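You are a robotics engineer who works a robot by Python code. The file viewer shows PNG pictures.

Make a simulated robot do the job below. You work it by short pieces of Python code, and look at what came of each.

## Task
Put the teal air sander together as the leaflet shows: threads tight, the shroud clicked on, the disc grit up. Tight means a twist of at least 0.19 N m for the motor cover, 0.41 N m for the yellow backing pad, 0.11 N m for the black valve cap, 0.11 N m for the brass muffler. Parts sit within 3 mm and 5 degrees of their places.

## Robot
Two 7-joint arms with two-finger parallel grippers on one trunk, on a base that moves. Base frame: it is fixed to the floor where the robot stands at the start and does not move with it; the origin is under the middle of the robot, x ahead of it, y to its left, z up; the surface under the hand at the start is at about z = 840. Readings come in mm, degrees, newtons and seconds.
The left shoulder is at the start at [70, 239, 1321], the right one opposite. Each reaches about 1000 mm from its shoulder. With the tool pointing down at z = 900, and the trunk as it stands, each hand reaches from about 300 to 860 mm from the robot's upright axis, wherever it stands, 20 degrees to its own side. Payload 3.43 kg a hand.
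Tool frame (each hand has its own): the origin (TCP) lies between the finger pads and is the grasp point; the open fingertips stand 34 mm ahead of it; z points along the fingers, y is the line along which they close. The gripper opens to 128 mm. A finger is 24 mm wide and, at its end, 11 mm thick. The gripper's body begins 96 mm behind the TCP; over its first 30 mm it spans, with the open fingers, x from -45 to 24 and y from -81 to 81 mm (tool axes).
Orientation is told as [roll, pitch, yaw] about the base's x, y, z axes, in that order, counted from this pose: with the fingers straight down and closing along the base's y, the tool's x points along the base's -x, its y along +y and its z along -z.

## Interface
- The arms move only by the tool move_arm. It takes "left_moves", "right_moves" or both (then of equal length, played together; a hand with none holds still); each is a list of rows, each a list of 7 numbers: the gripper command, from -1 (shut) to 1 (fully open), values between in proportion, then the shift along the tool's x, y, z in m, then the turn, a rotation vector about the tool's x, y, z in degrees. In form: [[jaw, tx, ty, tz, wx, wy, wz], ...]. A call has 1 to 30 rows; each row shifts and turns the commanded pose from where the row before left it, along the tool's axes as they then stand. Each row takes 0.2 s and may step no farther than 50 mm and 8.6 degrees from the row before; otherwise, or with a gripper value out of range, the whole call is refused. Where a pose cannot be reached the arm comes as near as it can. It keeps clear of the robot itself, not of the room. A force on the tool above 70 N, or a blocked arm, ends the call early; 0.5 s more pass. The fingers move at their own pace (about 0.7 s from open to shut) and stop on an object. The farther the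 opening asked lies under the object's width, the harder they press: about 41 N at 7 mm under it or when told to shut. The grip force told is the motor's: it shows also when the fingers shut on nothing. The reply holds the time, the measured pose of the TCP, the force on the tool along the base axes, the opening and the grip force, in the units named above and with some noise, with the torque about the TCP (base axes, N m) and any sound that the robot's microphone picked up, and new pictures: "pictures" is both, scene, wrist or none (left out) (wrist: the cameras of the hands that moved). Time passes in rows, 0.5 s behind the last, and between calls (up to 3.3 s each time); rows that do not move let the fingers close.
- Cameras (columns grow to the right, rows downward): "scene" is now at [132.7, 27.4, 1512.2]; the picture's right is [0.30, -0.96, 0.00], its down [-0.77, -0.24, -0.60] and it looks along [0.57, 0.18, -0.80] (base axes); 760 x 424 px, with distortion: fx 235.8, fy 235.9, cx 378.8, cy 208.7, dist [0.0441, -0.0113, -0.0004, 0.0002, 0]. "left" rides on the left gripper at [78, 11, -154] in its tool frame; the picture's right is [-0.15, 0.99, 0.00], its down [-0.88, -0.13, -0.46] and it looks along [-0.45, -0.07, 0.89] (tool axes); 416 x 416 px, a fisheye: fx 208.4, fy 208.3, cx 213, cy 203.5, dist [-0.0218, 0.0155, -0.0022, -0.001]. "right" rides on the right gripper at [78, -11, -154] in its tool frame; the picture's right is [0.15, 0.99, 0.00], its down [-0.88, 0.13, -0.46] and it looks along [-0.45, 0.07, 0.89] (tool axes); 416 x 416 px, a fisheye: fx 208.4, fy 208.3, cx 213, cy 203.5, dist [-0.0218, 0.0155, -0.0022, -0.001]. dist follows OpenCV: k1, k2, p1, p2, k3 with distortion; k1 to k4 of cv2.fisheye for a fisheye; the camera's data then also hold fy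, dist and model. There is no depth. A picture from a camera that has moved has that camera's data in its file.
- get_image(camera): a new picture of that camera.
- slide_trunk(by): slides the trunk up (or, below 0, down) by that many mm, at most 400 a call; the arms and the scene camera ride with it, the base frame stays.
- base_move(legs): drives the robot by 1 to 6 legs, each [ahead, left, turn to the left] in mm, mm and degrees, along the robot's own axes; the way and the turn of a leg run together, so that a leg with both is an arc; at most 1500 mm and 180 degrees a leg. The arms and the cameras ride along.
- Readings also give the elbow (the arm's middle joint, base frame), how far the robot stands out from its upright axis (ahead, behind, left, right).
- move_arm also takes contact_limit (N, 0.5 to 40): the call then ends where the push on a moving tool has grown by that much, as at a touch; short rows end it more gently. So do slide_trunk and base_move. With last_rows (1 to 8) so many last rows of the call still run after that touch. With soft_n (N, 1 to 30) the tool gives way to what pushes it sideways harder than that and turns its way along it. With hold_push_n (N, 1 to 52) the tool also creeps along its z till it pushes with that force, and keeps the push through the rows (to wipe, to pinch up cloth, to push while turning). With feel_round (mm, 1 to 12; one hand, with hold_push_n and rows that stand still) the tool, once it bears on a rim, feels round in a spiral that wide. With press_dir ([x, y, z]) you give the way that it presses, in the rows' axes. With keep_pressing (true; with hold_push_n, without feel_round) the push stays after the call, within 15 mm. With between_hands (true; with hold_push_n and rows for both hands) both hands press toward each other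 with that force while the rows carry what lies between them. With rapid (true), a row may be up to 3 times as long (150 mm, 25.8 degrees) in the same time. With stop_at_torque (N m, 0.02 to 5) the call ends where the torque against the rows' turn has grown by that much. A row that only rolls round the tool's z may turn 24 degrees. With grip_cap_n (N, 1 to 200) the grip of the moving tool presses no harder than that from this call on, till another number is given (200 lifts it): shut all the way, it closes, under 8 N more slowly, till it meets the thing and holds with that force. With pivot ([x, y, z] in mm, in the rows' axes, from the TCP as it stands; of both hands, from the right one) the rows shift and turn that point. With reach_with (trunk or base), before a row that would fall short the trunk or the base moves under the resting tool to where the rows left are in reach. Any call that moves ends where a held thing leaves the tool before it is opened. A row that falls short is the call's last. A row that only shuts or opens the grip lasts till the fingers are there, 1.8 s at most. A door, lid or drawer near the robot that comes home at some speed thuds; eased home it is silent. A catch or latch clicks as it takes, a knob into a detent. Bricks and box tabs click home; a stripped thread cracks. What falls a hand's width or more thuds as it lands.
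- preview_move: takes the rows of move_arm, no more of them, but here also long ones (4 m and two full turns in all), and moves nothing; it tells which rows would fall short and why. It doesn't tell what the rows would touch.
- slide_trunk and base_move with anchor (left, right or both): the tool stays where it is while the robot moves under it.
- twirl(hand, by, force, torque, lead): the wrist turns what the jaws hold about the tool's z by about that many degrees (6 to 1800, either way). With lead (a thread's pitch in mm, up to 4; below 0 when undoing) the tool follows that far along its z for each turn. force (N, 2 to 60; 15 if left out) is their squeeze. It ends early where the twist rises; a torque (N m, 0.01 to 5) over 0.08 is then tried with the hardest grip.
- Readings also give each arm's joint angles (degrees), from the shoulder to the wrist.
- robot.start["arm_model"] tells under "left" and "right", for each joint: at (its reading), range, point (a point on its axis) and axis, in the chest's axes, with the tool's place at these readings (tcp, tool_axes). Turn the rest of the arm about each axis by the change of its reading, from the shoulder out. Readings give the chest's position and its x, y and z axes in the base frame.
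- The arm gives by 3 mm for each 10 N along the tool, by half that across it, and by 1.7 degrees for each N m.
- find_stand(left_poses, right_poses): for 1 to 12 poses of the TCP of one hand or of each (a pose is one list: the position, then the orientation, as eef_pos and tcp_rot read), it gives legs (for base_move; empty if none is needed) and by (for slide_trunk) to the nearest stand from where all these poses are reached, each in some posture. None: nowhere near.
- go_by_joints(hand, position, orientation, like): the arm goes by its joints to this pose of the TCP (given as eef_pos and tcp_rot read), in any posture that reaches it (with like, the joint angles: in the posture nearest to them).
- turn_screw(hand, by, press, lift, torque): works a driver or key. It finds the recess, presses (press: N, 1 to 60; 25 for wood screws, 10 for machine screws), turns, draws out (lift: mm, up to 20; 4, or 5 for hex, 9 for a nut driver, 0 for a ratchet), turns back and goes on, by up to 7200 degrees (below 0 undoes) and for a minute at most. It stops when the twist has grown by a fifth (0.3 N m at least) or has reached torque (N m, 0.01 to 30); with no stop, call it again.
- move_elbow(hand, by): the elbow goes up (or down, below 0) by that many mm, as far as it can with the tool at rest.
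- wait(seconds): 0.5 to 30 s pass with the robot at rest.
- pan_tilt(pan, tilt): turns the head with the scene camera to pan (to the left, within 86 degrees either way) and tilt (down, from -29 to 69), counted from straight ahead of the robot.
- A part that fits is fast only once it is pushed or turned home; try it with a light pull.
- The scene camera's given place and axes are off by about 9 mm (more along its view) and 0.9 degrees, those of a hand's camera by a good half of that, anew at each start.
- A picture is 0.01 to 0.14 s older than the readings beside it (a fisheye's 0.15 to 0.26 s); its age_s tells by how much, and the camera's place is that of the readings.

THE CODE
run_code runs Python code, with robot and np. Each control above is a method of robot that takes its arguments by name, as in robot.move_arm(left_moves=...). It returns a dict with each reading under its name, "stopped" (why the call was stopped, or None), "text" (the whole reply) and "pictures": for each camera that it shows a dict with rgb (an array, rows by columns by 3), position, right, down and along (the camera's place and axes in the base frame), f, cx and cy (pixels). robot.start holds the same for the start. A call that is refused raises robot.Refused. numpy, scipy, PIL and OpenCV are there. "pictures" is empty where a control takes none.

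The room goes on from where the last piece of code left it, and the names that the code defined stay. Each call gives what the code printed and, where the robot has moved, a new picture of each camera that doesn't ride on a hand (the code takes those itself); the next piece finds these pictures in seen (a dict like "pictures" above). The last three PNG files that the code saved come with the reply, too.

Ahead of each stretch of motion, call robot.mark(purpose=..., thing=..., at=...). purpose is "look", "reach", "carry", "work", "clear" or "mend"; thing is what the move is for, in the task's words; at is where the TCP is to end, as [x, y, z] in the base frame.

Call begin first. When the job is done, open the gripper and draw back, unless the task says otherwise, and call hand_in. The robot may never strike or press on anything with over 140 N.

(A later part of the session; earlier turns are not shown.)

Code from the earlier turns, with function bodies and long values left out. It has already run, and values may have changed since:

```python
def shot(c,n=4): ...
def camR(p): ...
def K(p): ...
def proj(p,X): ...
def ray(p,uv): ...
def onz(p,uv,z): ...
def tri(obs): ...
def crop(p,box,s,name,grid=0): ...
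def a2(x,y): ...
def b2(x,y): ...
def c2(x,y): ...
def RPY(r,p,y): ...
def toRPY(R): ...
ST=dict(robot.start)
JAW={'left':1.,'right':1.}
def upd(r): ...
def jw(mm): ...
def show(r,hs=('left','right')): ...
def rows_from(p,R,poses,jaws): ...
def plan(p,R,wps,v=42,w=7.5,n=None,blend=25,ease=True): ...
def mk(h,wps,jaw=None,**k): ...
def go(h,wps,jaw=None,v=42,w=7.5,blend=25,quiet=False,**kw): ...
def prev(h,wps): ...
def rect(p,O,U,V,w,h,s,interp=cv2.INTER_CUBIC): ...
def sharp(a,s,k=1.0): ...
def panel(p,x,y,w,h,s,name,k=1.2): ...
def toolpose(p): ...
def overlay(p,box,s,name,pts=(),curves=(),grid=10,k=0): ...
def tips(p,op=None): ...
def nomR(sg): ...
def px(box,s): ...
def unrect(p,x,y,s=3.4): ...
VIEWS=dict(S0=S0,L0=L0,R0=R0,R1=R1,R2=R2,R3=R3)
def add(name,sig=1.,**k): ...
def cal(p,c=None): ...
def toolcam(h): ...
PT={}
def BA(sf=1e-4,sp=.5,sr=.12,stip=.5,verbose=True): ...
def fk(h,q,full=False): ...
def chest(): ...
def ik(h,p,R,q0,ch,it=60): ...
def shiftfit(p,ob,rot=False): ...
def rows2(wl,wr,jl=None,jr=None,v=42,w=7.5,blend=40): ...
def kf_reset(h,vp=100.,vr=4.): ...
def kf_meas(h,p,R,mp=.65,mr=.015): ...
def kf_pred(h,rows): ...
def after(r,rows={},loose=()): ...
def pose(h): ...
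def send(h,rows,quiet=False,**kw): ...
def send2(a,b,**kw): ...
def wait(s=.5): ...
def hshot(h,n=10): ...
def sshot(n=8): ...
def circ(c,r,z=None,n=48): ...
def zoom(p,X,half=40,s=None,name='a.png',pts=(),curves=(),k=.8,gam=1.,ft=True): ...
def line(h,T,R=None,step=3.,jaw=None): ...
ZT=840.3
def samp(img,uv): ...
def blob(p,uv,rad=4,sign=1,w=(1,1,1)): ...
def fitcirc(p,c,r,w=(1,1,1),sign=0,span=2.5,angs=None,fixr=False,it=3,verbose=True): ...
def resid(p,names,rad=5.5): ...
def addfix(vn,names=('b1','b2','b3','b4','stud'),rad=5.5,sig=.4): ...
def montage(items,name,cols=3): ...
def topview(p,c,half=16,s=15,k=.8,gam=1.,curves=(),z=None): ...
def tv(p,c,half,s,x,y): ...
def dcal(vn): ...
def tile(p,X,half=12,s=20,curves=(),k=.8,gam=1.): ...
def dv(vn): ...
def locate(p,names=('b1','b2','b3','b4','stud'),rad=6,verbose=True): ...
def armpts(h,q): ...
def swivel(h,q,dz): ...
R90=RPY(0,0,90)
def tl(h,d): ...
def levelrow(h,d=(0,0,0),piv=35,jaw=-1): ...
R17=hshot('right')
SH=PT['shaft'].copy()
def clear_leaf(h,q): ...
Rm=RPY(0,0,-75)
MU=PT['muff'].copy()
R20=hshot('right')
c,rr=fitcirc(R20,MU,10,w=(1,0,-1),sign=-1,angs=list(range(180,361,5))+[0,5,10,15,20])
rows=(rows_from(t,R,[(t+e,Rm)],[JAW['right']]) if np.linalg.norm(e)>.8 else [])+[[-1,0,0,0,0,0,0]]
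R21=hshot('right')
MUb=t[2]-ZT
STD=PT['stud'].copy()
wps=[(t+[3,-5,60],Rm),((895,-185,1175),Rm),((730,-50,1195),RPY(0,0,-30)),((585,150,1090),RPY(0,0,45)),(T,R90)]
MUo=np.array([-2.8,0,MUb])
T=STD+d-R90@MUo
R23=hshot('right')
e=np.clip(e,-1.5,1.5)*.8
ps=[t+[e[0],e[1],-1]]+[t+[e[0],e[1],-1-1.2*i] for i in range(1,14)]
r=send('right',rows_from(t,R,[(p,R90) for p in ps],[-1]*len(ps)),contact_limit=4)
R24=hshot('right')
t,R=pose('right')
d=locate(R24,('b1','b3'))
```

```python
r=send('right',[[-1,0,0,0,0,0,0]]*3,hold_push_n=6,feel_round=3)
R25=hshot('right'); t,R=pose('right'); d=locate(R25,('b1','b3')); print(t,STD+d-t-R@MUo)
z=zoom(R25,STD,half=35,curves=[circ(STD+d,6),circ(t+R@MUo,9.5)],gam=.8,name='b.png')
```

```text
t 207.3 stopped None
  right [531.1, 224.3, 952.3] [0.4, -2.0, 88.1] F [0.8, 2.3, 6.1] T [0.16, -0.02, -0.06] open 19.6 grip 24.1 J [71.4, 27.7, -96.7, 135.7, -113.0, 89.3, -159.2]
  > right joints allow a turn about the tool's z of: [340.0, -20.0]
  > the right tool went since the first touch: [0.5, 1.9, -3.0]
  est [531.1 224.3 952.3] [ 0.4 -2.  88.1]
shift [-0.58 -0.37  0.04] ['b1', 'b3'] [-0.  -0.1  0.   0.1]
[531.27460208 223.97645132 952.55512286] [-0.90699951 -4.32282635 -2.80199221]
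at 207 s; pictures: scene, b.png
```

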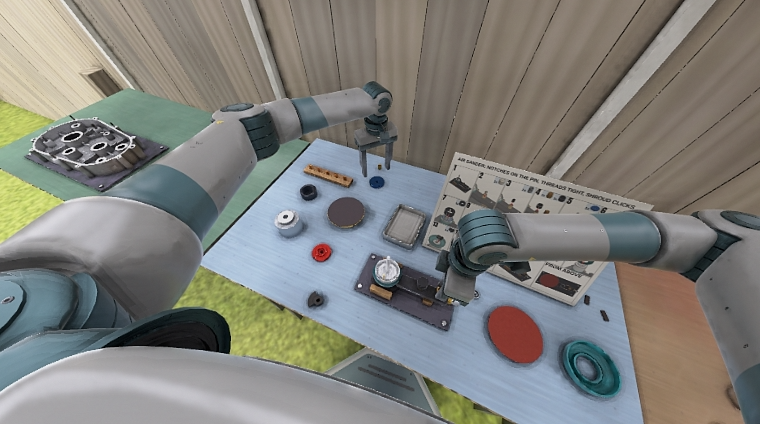

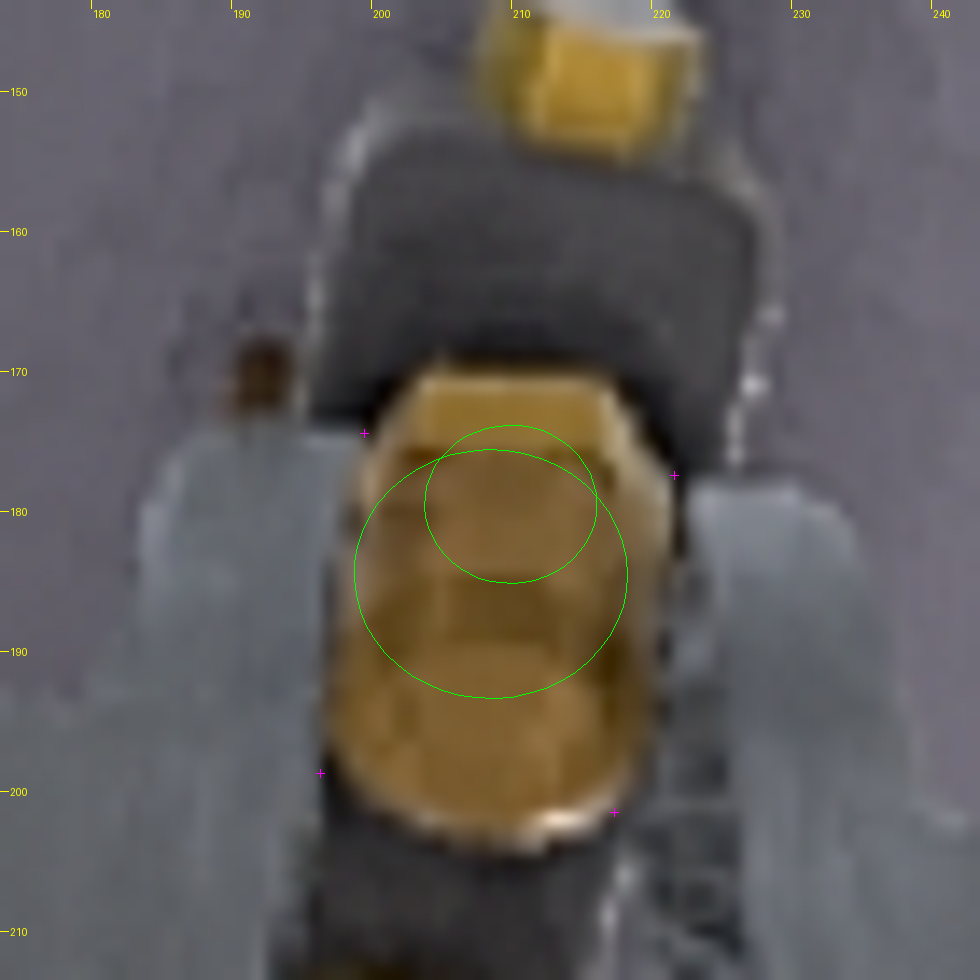

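```python
t,R=pose('right'); PS=np.array([505,138,ZT])
robot.mark(purpose='mend',thing='brass muffler',at=[505,140,890])
r=go('right',[(t+[0,-2,22],R90),((507,148,965),R90),((505,141,898),R90)],v=28)
t,R=pose('right')
r=send('right',line('right',t+[0,0,-12],step=1.5),contact_limit=3)
r=send('right',[[jw(34),0,0,0,0,0,0]]*2)
R26=hshot('right'); t,R=pose('right')
z=zoom(R26,[t[0],t[1],ZT+12],half=30,gam=.8,curves=[circ(t,10,ZT+26),circ(t,10,ZT)])
```

```text
t 209.3 stopped None
  right [504.1, 138.9, 895.1] [0.0, 0.3, 90.1] F [0.7, -0.1, -0.7] T [-0.02, 0.03, -0.04] open 19.6 grip 23.9 J [65.7, 39.7, -103.7, 139.6, -124.6, 86.7, -166.6]
  > right joints allow a turn about the tool's z of: [360.0, -30.0]
  est [504.5 139.8 896.3] [-0.   0.1 90. ]
t 210.9 stopped stopped in row 6 (right hand): the force on the tool changed by as much as was asked; the commanded pose now lies on the row's line, as far along as the tool got
  right [504.5, 137.4, 890.5] [0.0, 0.3, 90.1] F [-0.6, -0.1, -0.8] T [0.02, 0.0, 0.0] open 19.6 grip 23.8 J [65.3, 39.8, -103.9, 139.1, -125.1, 86.4, -166.9]
  > right joints allow a turn about the tool's z of: [360.0, -30.0]
  > stopped in row 6 (right hand): the force on the tool changed by as much as was asked; the commanded pose now lies on the row's line, as far along as the tool got
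  est [504.5 137.4 890.5] [ 0.   0.3 90.1]
t 211.8 stopped None
  right [504.3, 137.9, 890.8] [0.0, 0.3, 90.1] F [-0.1, 1.0, 0.4] T [-0.01, 0.02, -0.01] open 34.6 grip 0.1 J [65.3, 39.7, -103.9, 139.1, -125.0, 86.4, -166.9]
  > right joints allow a turn about the tool's z of: [360.0, -30.0]
  est [504.4 137.6 890.6] [ 0.   0.3 90.1]
at 212 s; pictures: scene, a.png
```

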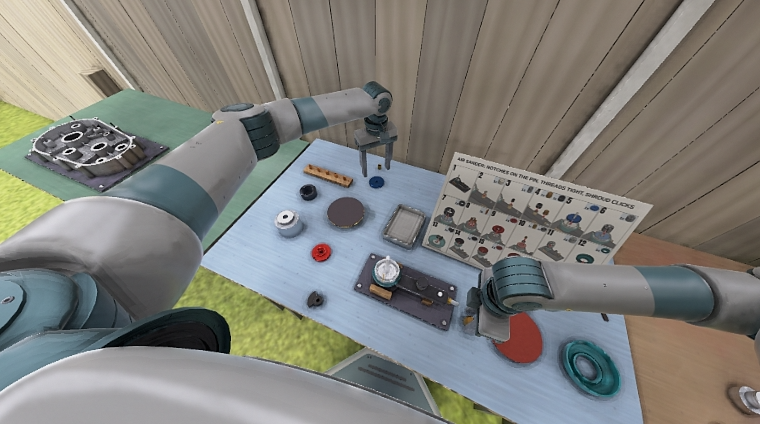

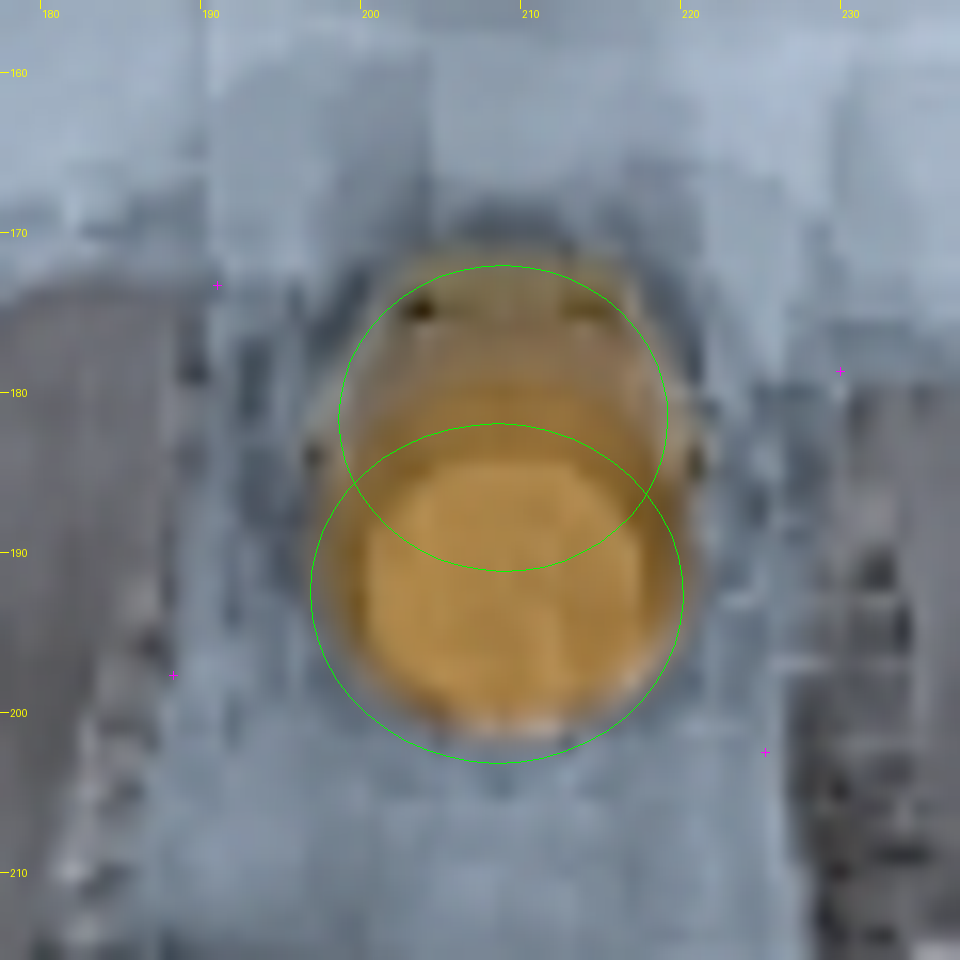

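```python
q=cal(R26); a_=onz(q,z(314,458),ZT+10); b_=onz(q,z(697,466),ZT+10); C_=(a_+b_)/2; ang=np.degrees(np.arctan2(*(b_-a_)[[1,0]])); print(C_,np.linalg.norm(b_-a_),ang,t)
ym=[y for y in ((ang+30-90)%60+60*np.arange(3)) if 30<y<=90][0]; print(ym); Rm2=RPY(0,0,ym)
r=go('right',[((C_[0],C_[1],ZT+34+2.5),Rm2)],v=8,w=7)
R27=hshot('right'); t,R=pose('right')
z=zoom(R27,[t[0],t[1],ZT+12],half=30,gam=.8,curves=[circ(t,7.4,ZT+27.5),circ(t,10,ZT)])
c,rr=fitcirc(R27,[t[0],t[1],ZT+27.5],7.4,sign=-1,span=2); print(c-t)
```

```text
[504.38761602 136.45633447 850.3       ] 22.179286134021794 -172.90176861155064 [504.45061445 137.87260904 890.83172357]
67.09823138844936
t 213.2 stopped None
  right [505.6, 136.9, 875.8] [0.1, 0.1, 67.2] F [0.7, -0.1, 0.8] T [0.0, -0.02, -0.01] open 34.6 grip 0.1 J [60.3, 40.5, -100.2, 137.7, -127.3, 87.9, -147.1]
  > right joints allow a turn about the tool's z of: [340.0, -50.0]
  est [504.8 136.6 876.4] [ 0.   0.  67.1]
circle [504.31 136.02 867.8 ] r 7.14 n 49 mad 0.19
[-0.67980506 -0.64064534 -8.62747006]
at 213 s; pictures: scene, a.png
```

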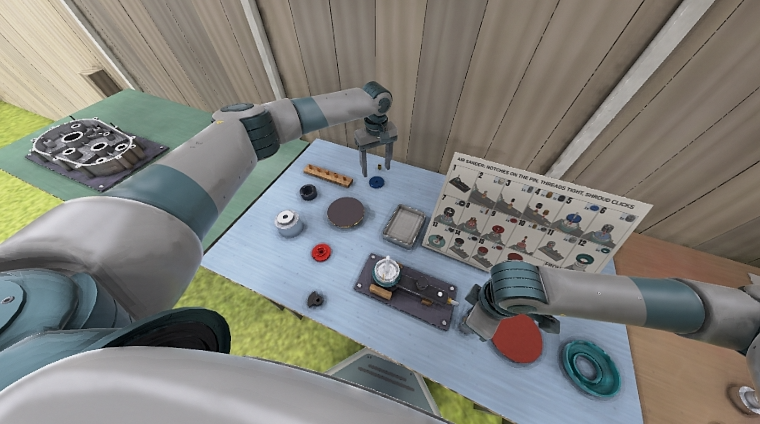

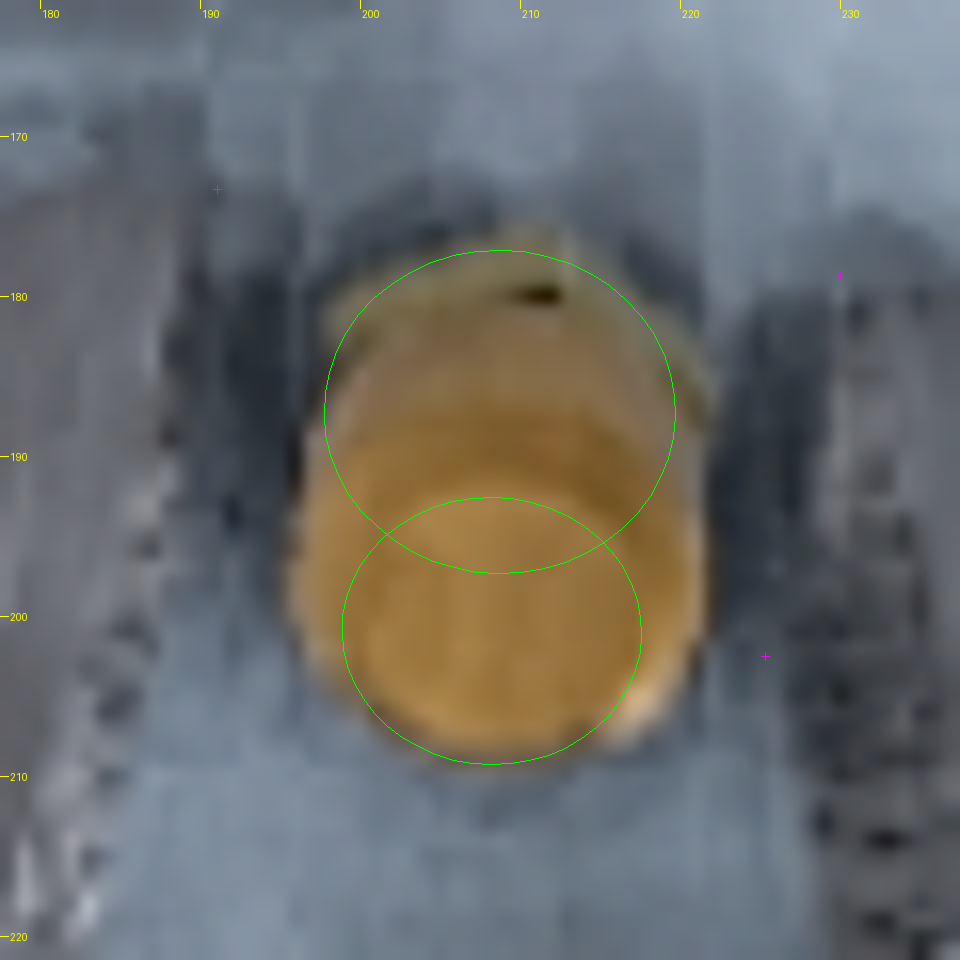

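```python
r=send('right',[[-1,0,0,0,0,0,0]],grip_cap_n=200)
t,R=pose('right'); MUo=np.array([.6,0,t[2]-ZT])
T=np.array([531.,224.6,904])-R90@MUo
robot.mark(purpose='carry',thing='brass muffler',at=[T[0],T[1],936])
r=go('right',[(t+[0,0,60],RPY(0,0,72)),((520,185,975),RPY(0,0,85)),(T+[0,0,32],R90)],v=30)
R28=hshot('right'); t,R=pose('right'); d=locate(R28,('b1','b3','stud')); print(STD+d-t-R@MUo)
z=zoom(R28,STD,half=30,curves=[circ(STD+d,5.3,904),circ(t+R@MUo,9.7),circ(t+R@(MUo-[0,0,27.5]),7.2)],gam=.8,name='b.png')
```

```text
t 213.8 stopped None
  right [505.7, 136.5, 875.9] [0.2, 0.1, 67.2] F [0.1, 0.4, 0.5] T [0.02, -0.02, 0.02] open 21.2 grip 40.8 J [60.3, 40.6, -100.2, 137.6, -127.1, 87.9, -147.2]
  > right joints allow a turn about the tool's z of: [340.0, -50.0]
  est [505.1 136.6 876.3] [ 0.   0.1 67.2]
t 215.7 stopped None
  right [529.1, 225.8, 972.4] [-0.3, 0.0, 90.1] F [0.7, -0.9, -0.7] T [-0.03, 0.02, 0.03] open 21.2 grip 41.4 J [72.9, 25.7, -94.8, 136.9, -109.9, 93.2, -158.7]
  > right joints allow a turn about the tool's z of: [340.0, -20.0]
  est [529.9 225.6 972.2] [-0.1 -0.  90. ]
shift [ 2.34  1.46 -0.44] ['b1', 'b3', 'stud'] [ 0.2 -0.   0.  -0.8 -0.1  0.4]
[  3.38413767   1.481245   -36.17070833]
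at 216 s; pictures: scene, b.png
```

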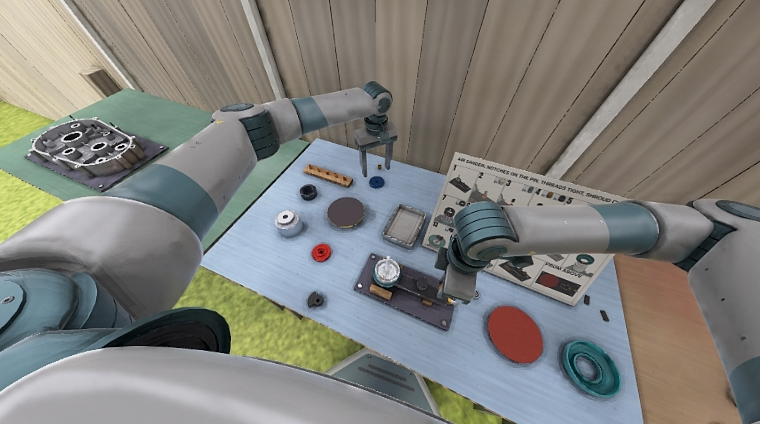

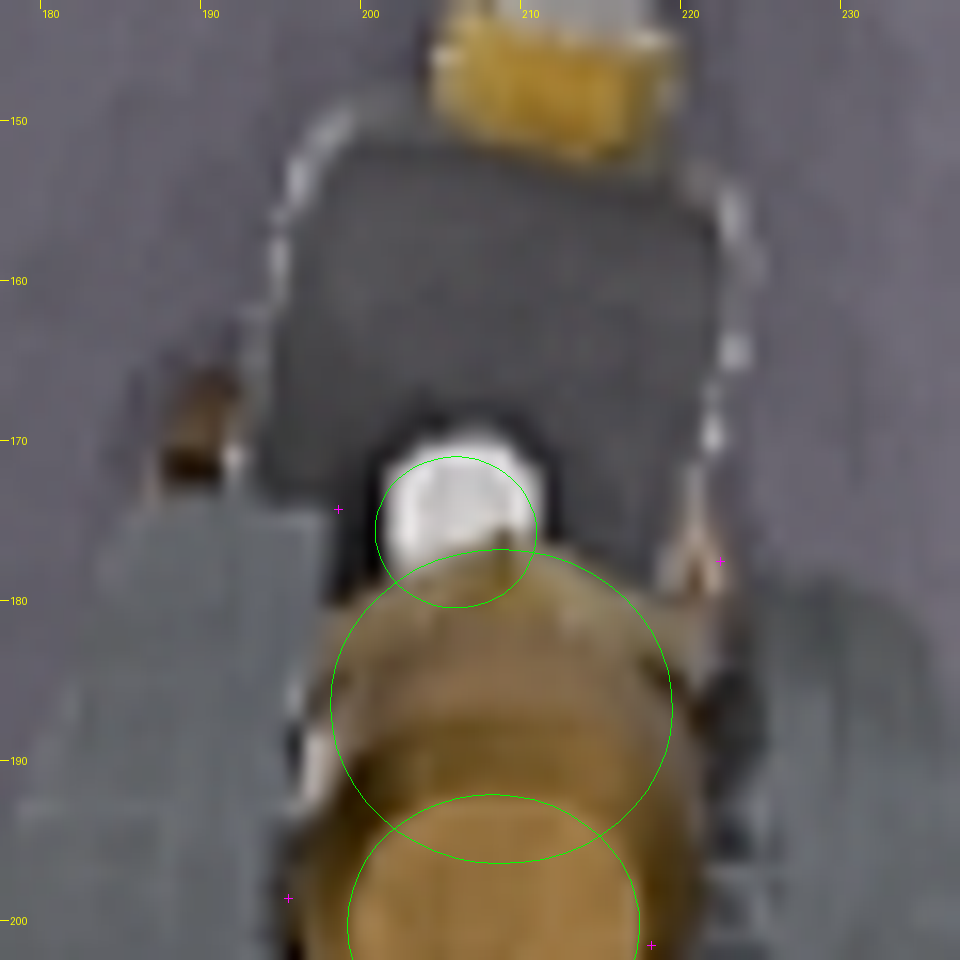

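```python
for i in range(3):
    r=wait(); p=hshot('right'); t,R=pose('right'); d=locate(p,('b1','b3','stud')); print(r['clock'],r['right_eef_pos'],r['right_tcp_rot'],t.round(1),(STD+d-t-R@MUo).round(2))
R28=p
```

```text
shift [ 0.18 -0.02  0.01] ['b1', 'b3', 'stud'] [-0.2 -0.2 -0.  -0.   0.2  0.2]
216.2 [529.1, 225.8, 972.4] [-0.4, 0.0, 90.1] [529.4 225.1 972.2] [  1.41   0.   -35.74]
shift [0.3  0.13 0.05] ['b1', 'b3', 'stud'] [-0.1 -0.1  0.2 -0.2 -0.   0.2]
216.7 [529.1, 225.7, 972.4] [-0.4, 0.0, 90.1] [529.3 225.  972.2] [  1.59   0.21 -35.71]
shift [ 0.45  0.21 -0.1 ] ['b1', 'b3', 'stud'] [ 0.  -0.1  0.2 -0.1 -0.1  0.2]
217.2 [529.1, 225.6, 972.4] [-0.4, 0.0, 90.1] [529.2 225.  972.2] [  1.78   0.32 -35.86]
at 217 s; pictures: scene
```

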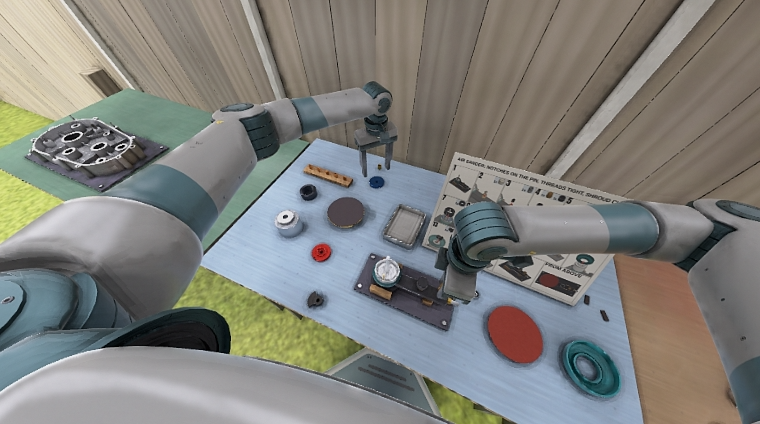

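```python
OLD=set(VIEWS)
def look(h,n=10):
    wait(); return hshot(h,n)
t,R=pose('right')
r=go('right',[((t[0]+1.7,t[1]+.25,942.5),R90)],v=16,quiet=True)
R29=look('right'); t,R=pose('right'); d=locate(R29,('b1','b3')); e=STD+d-t-R@MUo; print(t,e)
e=np.clip(e,-1.5,1.5)
ps=[t+[e[0],e[1],-.3]]+[t+[e[0],e[1],-.3-1.0*i] for i in range(1,13)]
r=send('right',rows_from(t,R,[(p,R90) for p in ps],[-1]*len(ps)),contact_limit=4)
R30=look('right'); t,R=pose('right'); d=locate(R30,('b1','b3')); print(t,STD+d-t-R@MUo,ST['right_ft_force'],ST['right_wrist_torque'])
z=zoom(R30,STD,half=30,curves=[circ(STD+d,5.3,904),circ(t+R@MUo,9.7)],gam=.8,name='b.png')
```

```text
shift [-0.44  0.19 -0.08] ['b1', 'b3'] [ 0.1 -0.  -0.1  0. ]
[531.6897831  225.59910537 942.50575395] [-1.34133899 -0.28956973 -6.1225611 ]
t 220.7 stopped stopped in row 6 (right hand): the force on the tool changed by as much as was asked; the commanded pose now lies on the row's line, as far along as the tool got
  right [531.7, 226.0, 939.1] [0.1, 0.2, 90.2] F [0.5, -1.6, -0.2] T [-0.07, 0.01, 0.01] open 21.2 grip 41.1 J [70.1, 26.0, -97.2, 134.4, -113.9, 91.5, -160.8]
  > right joints allow a turn about the tool's z of: [340.0, -20.0]
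  > stopped in row 6 (right hand): the force on the tool changed by as much as was asked; the commanded pose now lies on the row's line, as far along as the tool got
  est [531.7 226.  939.1] [ 0.1  0.2 90.2]
shift [ 0.7   0.64 -0.47] ['b1', 'b3'] [ 0.3  0.2 -0.2 -0.1]
[531.75772486 226.31058357 940.75966088] [-0.1773372  -0.46158205 -4.76020022] [-1.6, -0.5, 1.0] [-0.01, -0.02, -0.05]
at 221 s; pictures: scene, b.png
```

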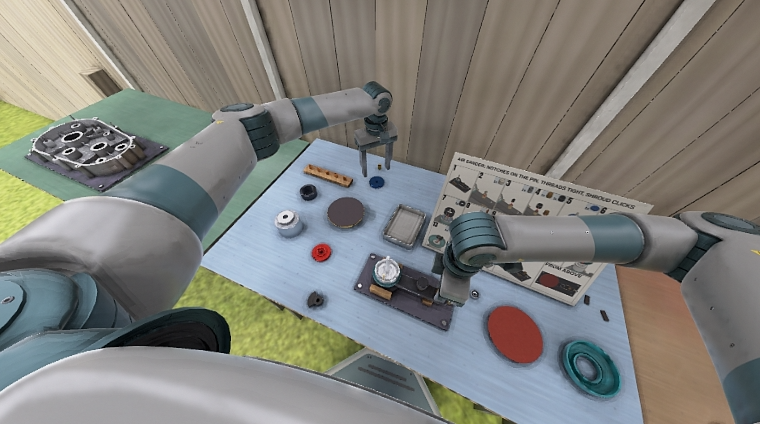

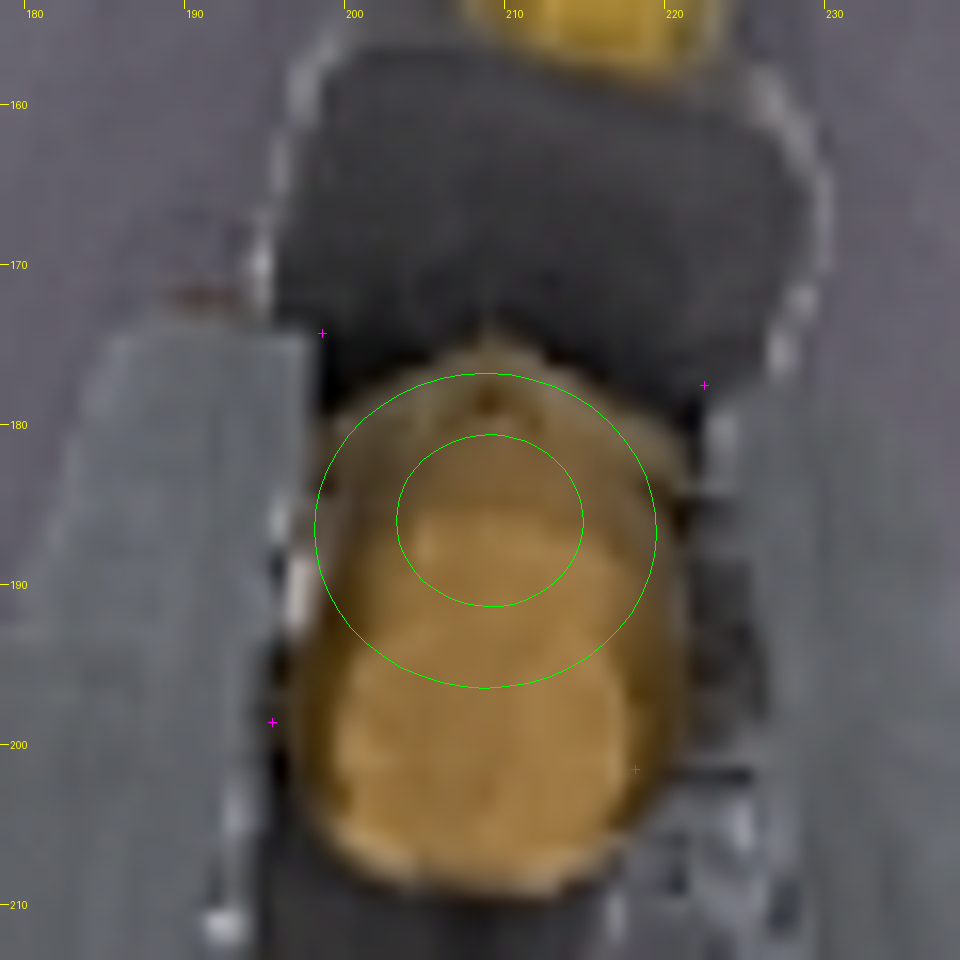

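```python
r=send('right',[[-1,0,0,0,0,0,0]]*3,hold_push_n=6,feel_round=2)
R31=look('right'); t,R=pose('right'); d=locate(R31,('b1','b3')); print(t,STD+d-t-R@MUo,ST['right_ft_force'],ST['right_wrist_torque'])
z=zoom(R31,STD,half=30,curves=[circ(STD+d,5.3,904),circ(t+R@MUo,9.7)],gam=.8,name='b.png')
```

```text
t 238.7 stopped None
  right [531.4, 224.8, 939.1] [0.1, -0.7, 91.3] F [1.0, 9.2, 5.4] T [0.2, 0.0, -0.04] open 21.2 grip 40.6 J [70.2, 27.0, -97.7, 134.7, -114.6, 90.1, -162.4]
  > right joints allow a turn about the tool's z of: [340.0, -40.0]
  > the right tool went since the first touch: [-0.4, -1.2, 0.0]
  est [531.4 224.8 939.1] [ 0.1 -0.7 91.3]
shift [0.22 0.39 0.29] ['b1', 'b3'] [-0.2  0.1  0.2 -0.1]
[531.37949015 224.65988732 939.2058054 ] [-0.34601975  0.38634105 -2.44753211] [0.3, 9.9, 6.3] [0.24, 0.04, -0.01]
at 239 s; pictures: scene, b.png
```

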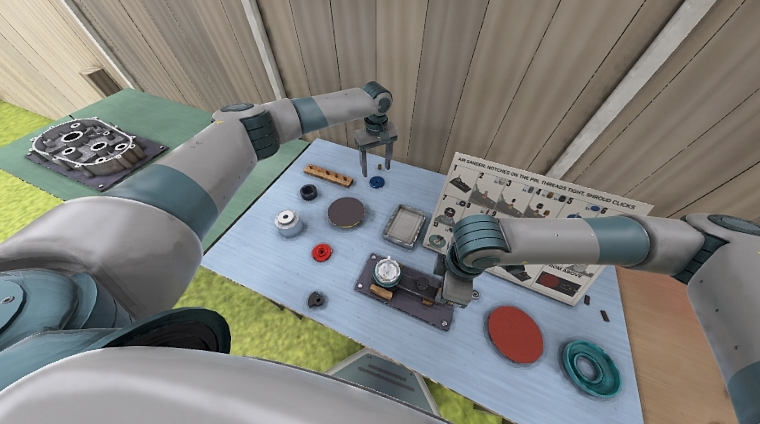

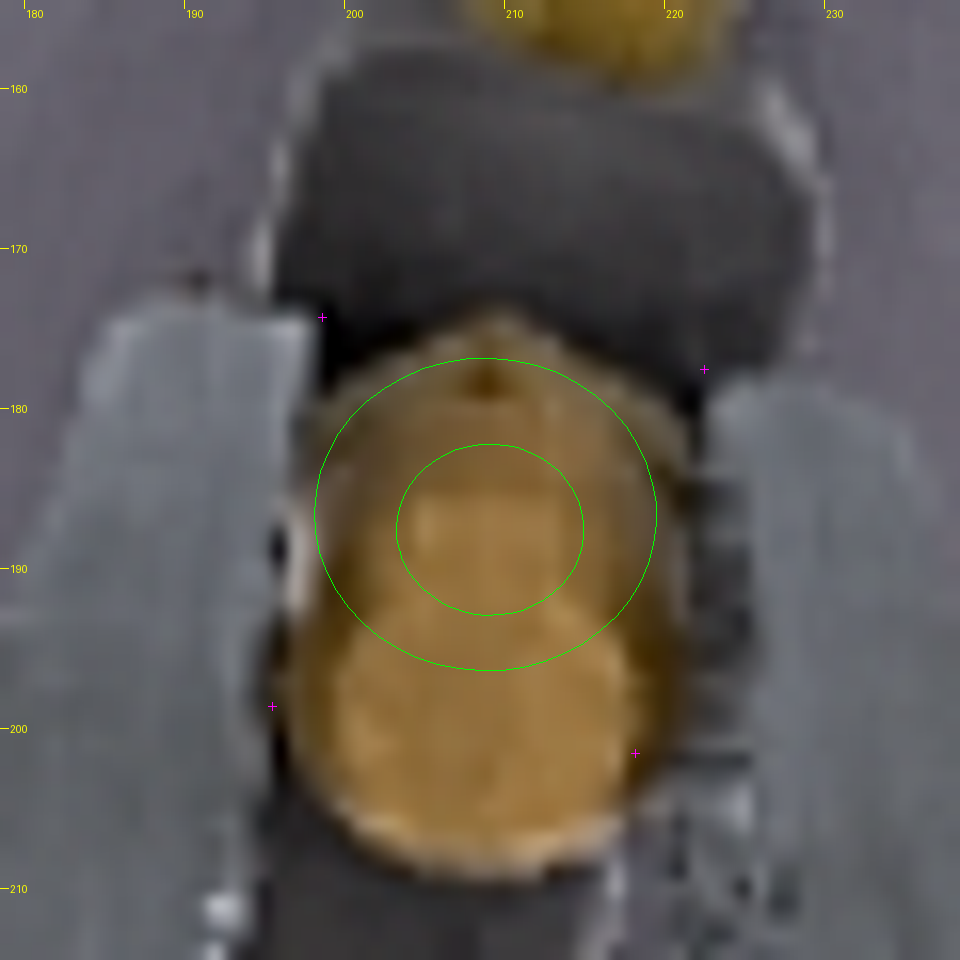

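```python
robot.mark(purpose='work',thing='brass muffler',at=[531,224.7,935])
r=send('right',[[-1]+tl('right',[0,2.2,0])+[0,0,0]]+[[-1,0,0,0,0,0,0]]*4,hold_push_n=6)
F=np.array(r['right_ft_force'])
rows=levelrow('right',(F[0]/4.5,F[1]/4.5,0))+[[-1,0,0,0,0,0,15]]*10
r=send('right',rows,hold_push_n=6,stop_at_torque=.12)
```

```text
t 240.5 stopped None
  right [531.5, 225.0, 939.1] [0.2, -0.2, 90.0] F [-1.2, 5.0, 5.4] T [0.13, 0.05, -0.01] open 21.2 grip 40.5 J [70.1, 26.6, -97.6, 134.5, -114.4, 90.6, -161.1]
  > right joints allow a turn about the tool's z of: [340.0, -40.0]
  est [531.5 225.  939.1] [ 0.2 -0.2 90. ]
t 243.4 stopped None
  right [530.5, 223.8, 938.7] [0.1, -0.3, -60.1] F [1.6, -1.1, 4.5] T [-0.13, -0.04, 0.01] open 21.2 grip 41.3 J [49.5, 25.1, -75.1, 134.4, -120.6, 111.5, -21.4]
  > right joints allow a turn about the tool's z of: [190.0, -190.0]
  est [530.5 223.8 938.7] [  0.1  -0.3 -60.1]
at 243 s; pictures: scene
```

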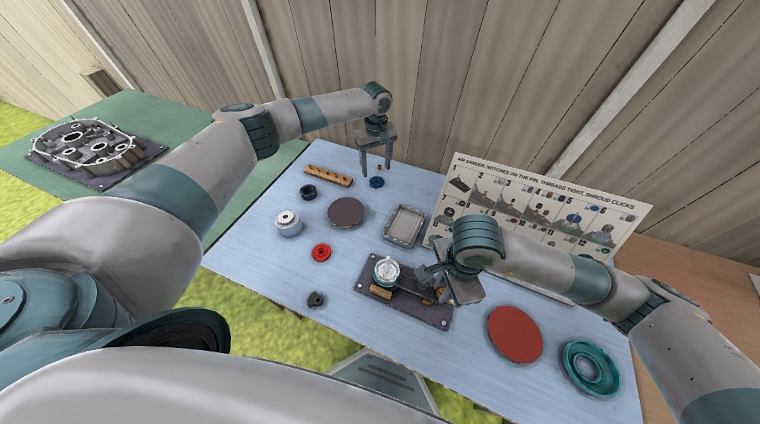

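```python
rows=levelrow('right',(.3,-.3,0))+[[-1,0,0,0,0,0,12]]*10
r=send('right',rows,hold_push_n=6,stop_at_torque=.1)
R32=look('right'); t,R=pose('right'); print(t,ST['right_elbow'],ST['right_ft_force'],ST['right_wrist_torque']); d=locate(R32,('b1','b3','b2')); print(STD+d-t)
crop(R32,(80,60,340,280),4,'a.png',20)
```

```text
t 246.2 stopped None
  right [530.4, 224.4, 937.8] [0.0, 0.0, -179.9] F [-1.5, 0.6, 5.1] T [-0.04, -0.01, 0.04] open 21.2 grip 40.9 J [43.7, 23.5, -68.7, 134.4, -123.1, 116.8, 94.6]
  > right joints allow a turn about the tool's z of: [70.0, -310.0]
  est [530.4 224.4 937.8] [   0.     0.  -179.9]
[529.76076714 224.40088471 937.59665327] [526.7, -85.9, 1041.8] [-0.5, -0.4, 6.0] [-0.02, 0.01, 0.02]
shift [0.67 0.89 4.79] ['b3', 'b2'] [-0.1 -0.1  0.8  0.1]
[  1.66649297   0.99504881 -32.35189361]
at 247 s; pictures: scene, a.png
```

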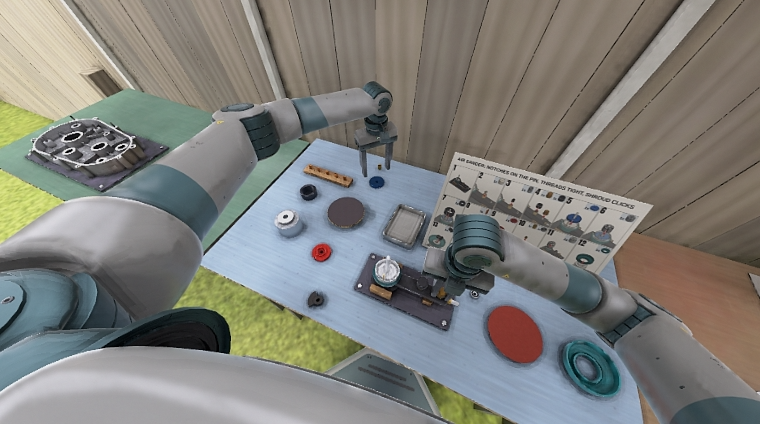

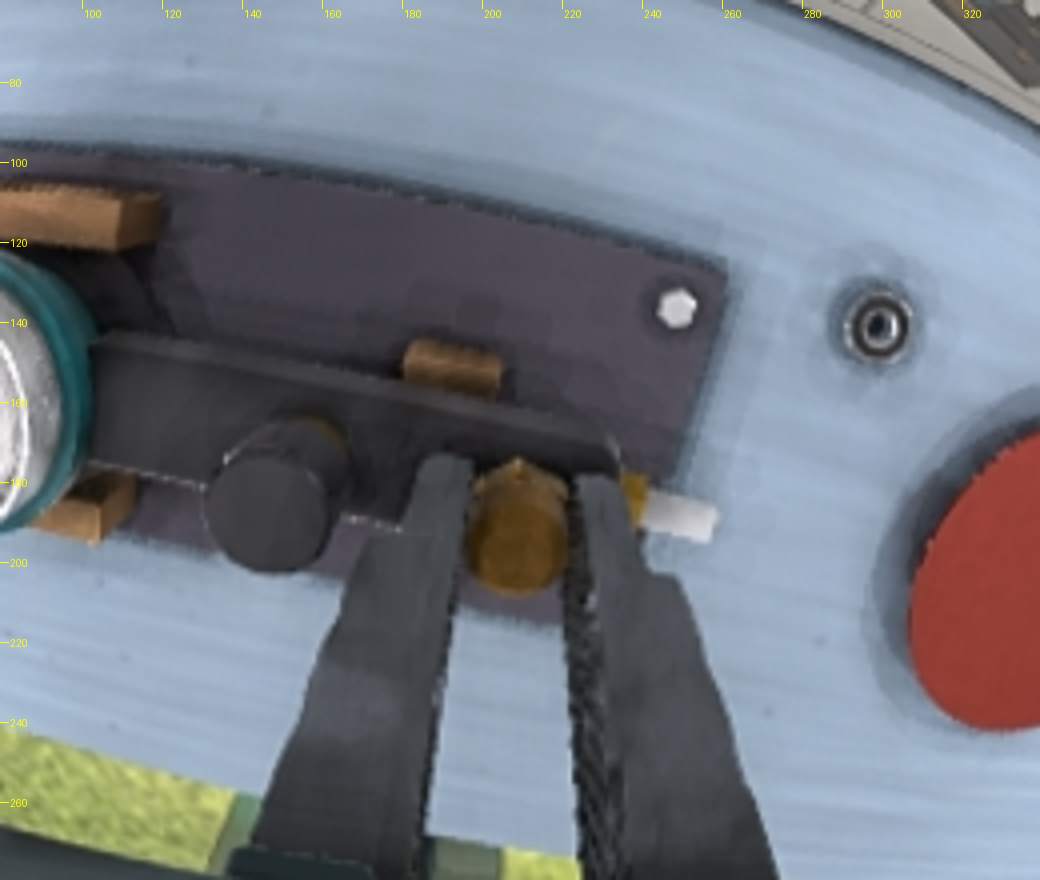

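```python
t,R=pose('right')
rows=[[jw(34),0,0,0,0,0,0],[jw(34),0,0,-.006,0,0,0],[jw(34),0,0,-.0065,0,0,-6]]+[[jw(34),0,0,0,0,0,-22]]*8
r=send('right',rows); print(r['right_elbow'])
p=look('right'); t,R=pose('right'); z=zoom(p,[t[0],t[1],915],half=30,curves=[circ(t,7.2,937.7-36.3+27.5)],gam=.8,name='b.png')
r=after(robot.twirl(hand='right',by=1200,force=20,torque=.17,lead=1.5),loose=('right',)); show(r,('right',)); print(r['right_elbow'])
JAW['right']=jw(r['right_opening'])
R33=look('right'); t,R=pose('right'); print(t)
crop(R33,(80,60,340,280),4,'a.png',20)
```

```text
t 249.8 stopped None
  right [530.2, 224.7, 947.4] [0.1, 0.1, 2.0] F [-0.1, 0.0, -0.2] T [-0.03, 0.02, -0.03] open 34.3 grip 0.1 J [78.8, 24.9, -105.6, 135.2, -112.0, 83.3, -68.9]
  > right joints allow a turn about the tool's z of: [250.0, -110.0]
  est [530.1 224.6 948. ] [0.1 0.1 2. ]
[627.6, -96.0, 1237.7]
t 303.1 stopped the twist at the wrist rose to the torque asked for
  right [531.5, 225.0, 946.1] [-0.9, 0.8, -69.4] F [0.3, -1.3, 0.1] T [0.04, 0.0, -0.01] open 31.6 grip 0.2 J [65.3, 27.0, -90.6, 134.4, -113.6, 96.2, -4.3]
  > fingers rolled: 827.0
  > strokes: 7
  > stopped: the twist at the wrist rose to the torque asked for
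[601.0, -108.7, 1158.2]
[531.15685219 224.55338242 946.57631184]
at 304 s; pictures: scene, b.png, a.png
```

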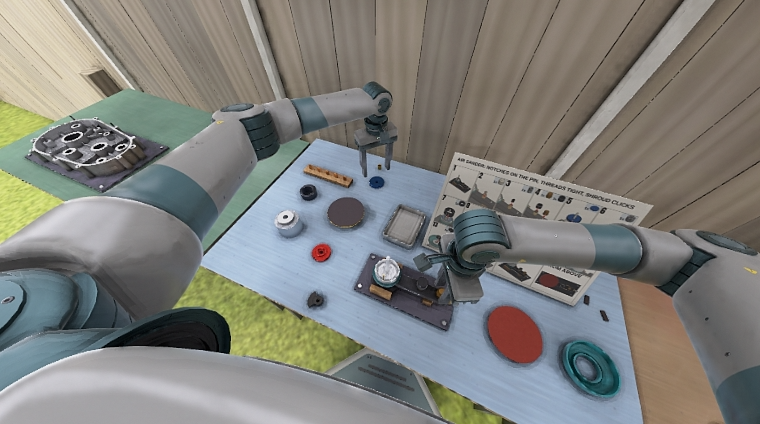

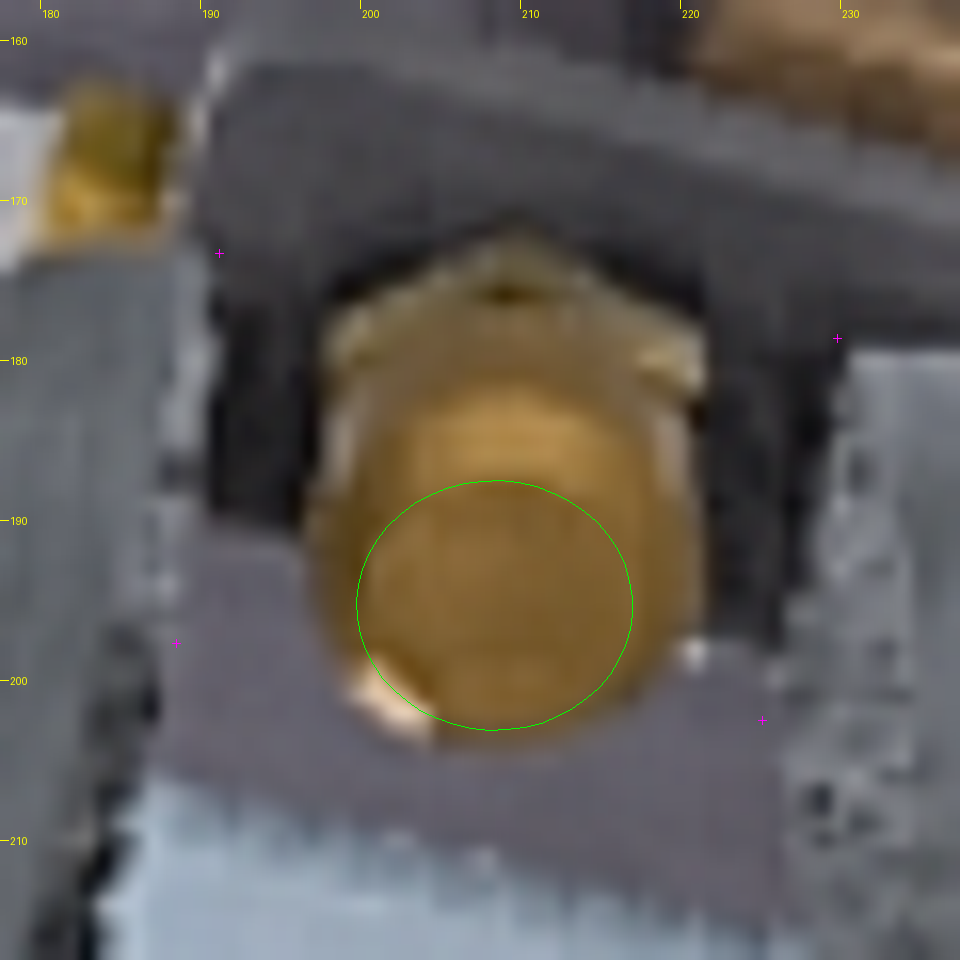

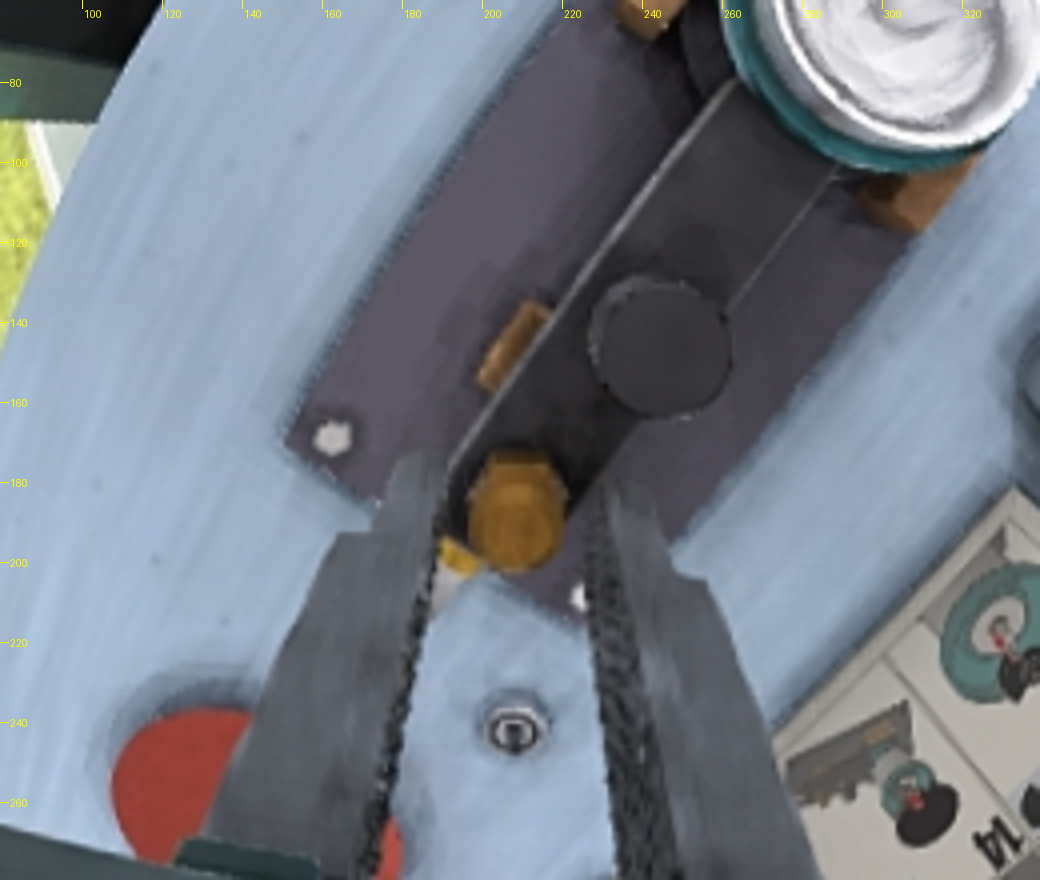

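```python
R33=hshot('right',16)
z=zoom(R33,[SH[0],SH[1],950],half=55,name='a.png',ft=False,k=1.)
montage([topview(R17,[SH[0],SH[1],z_],half=12,s=20,k=1.) for z_ in(994,982,976)]+[topview(R33,[SH[0],SH[1],z_],half=12,s=20,k=1.) for z_ in(994,982,976)],'b.png')
```

```text
at 304 s; pictures: a.png, b.png
```

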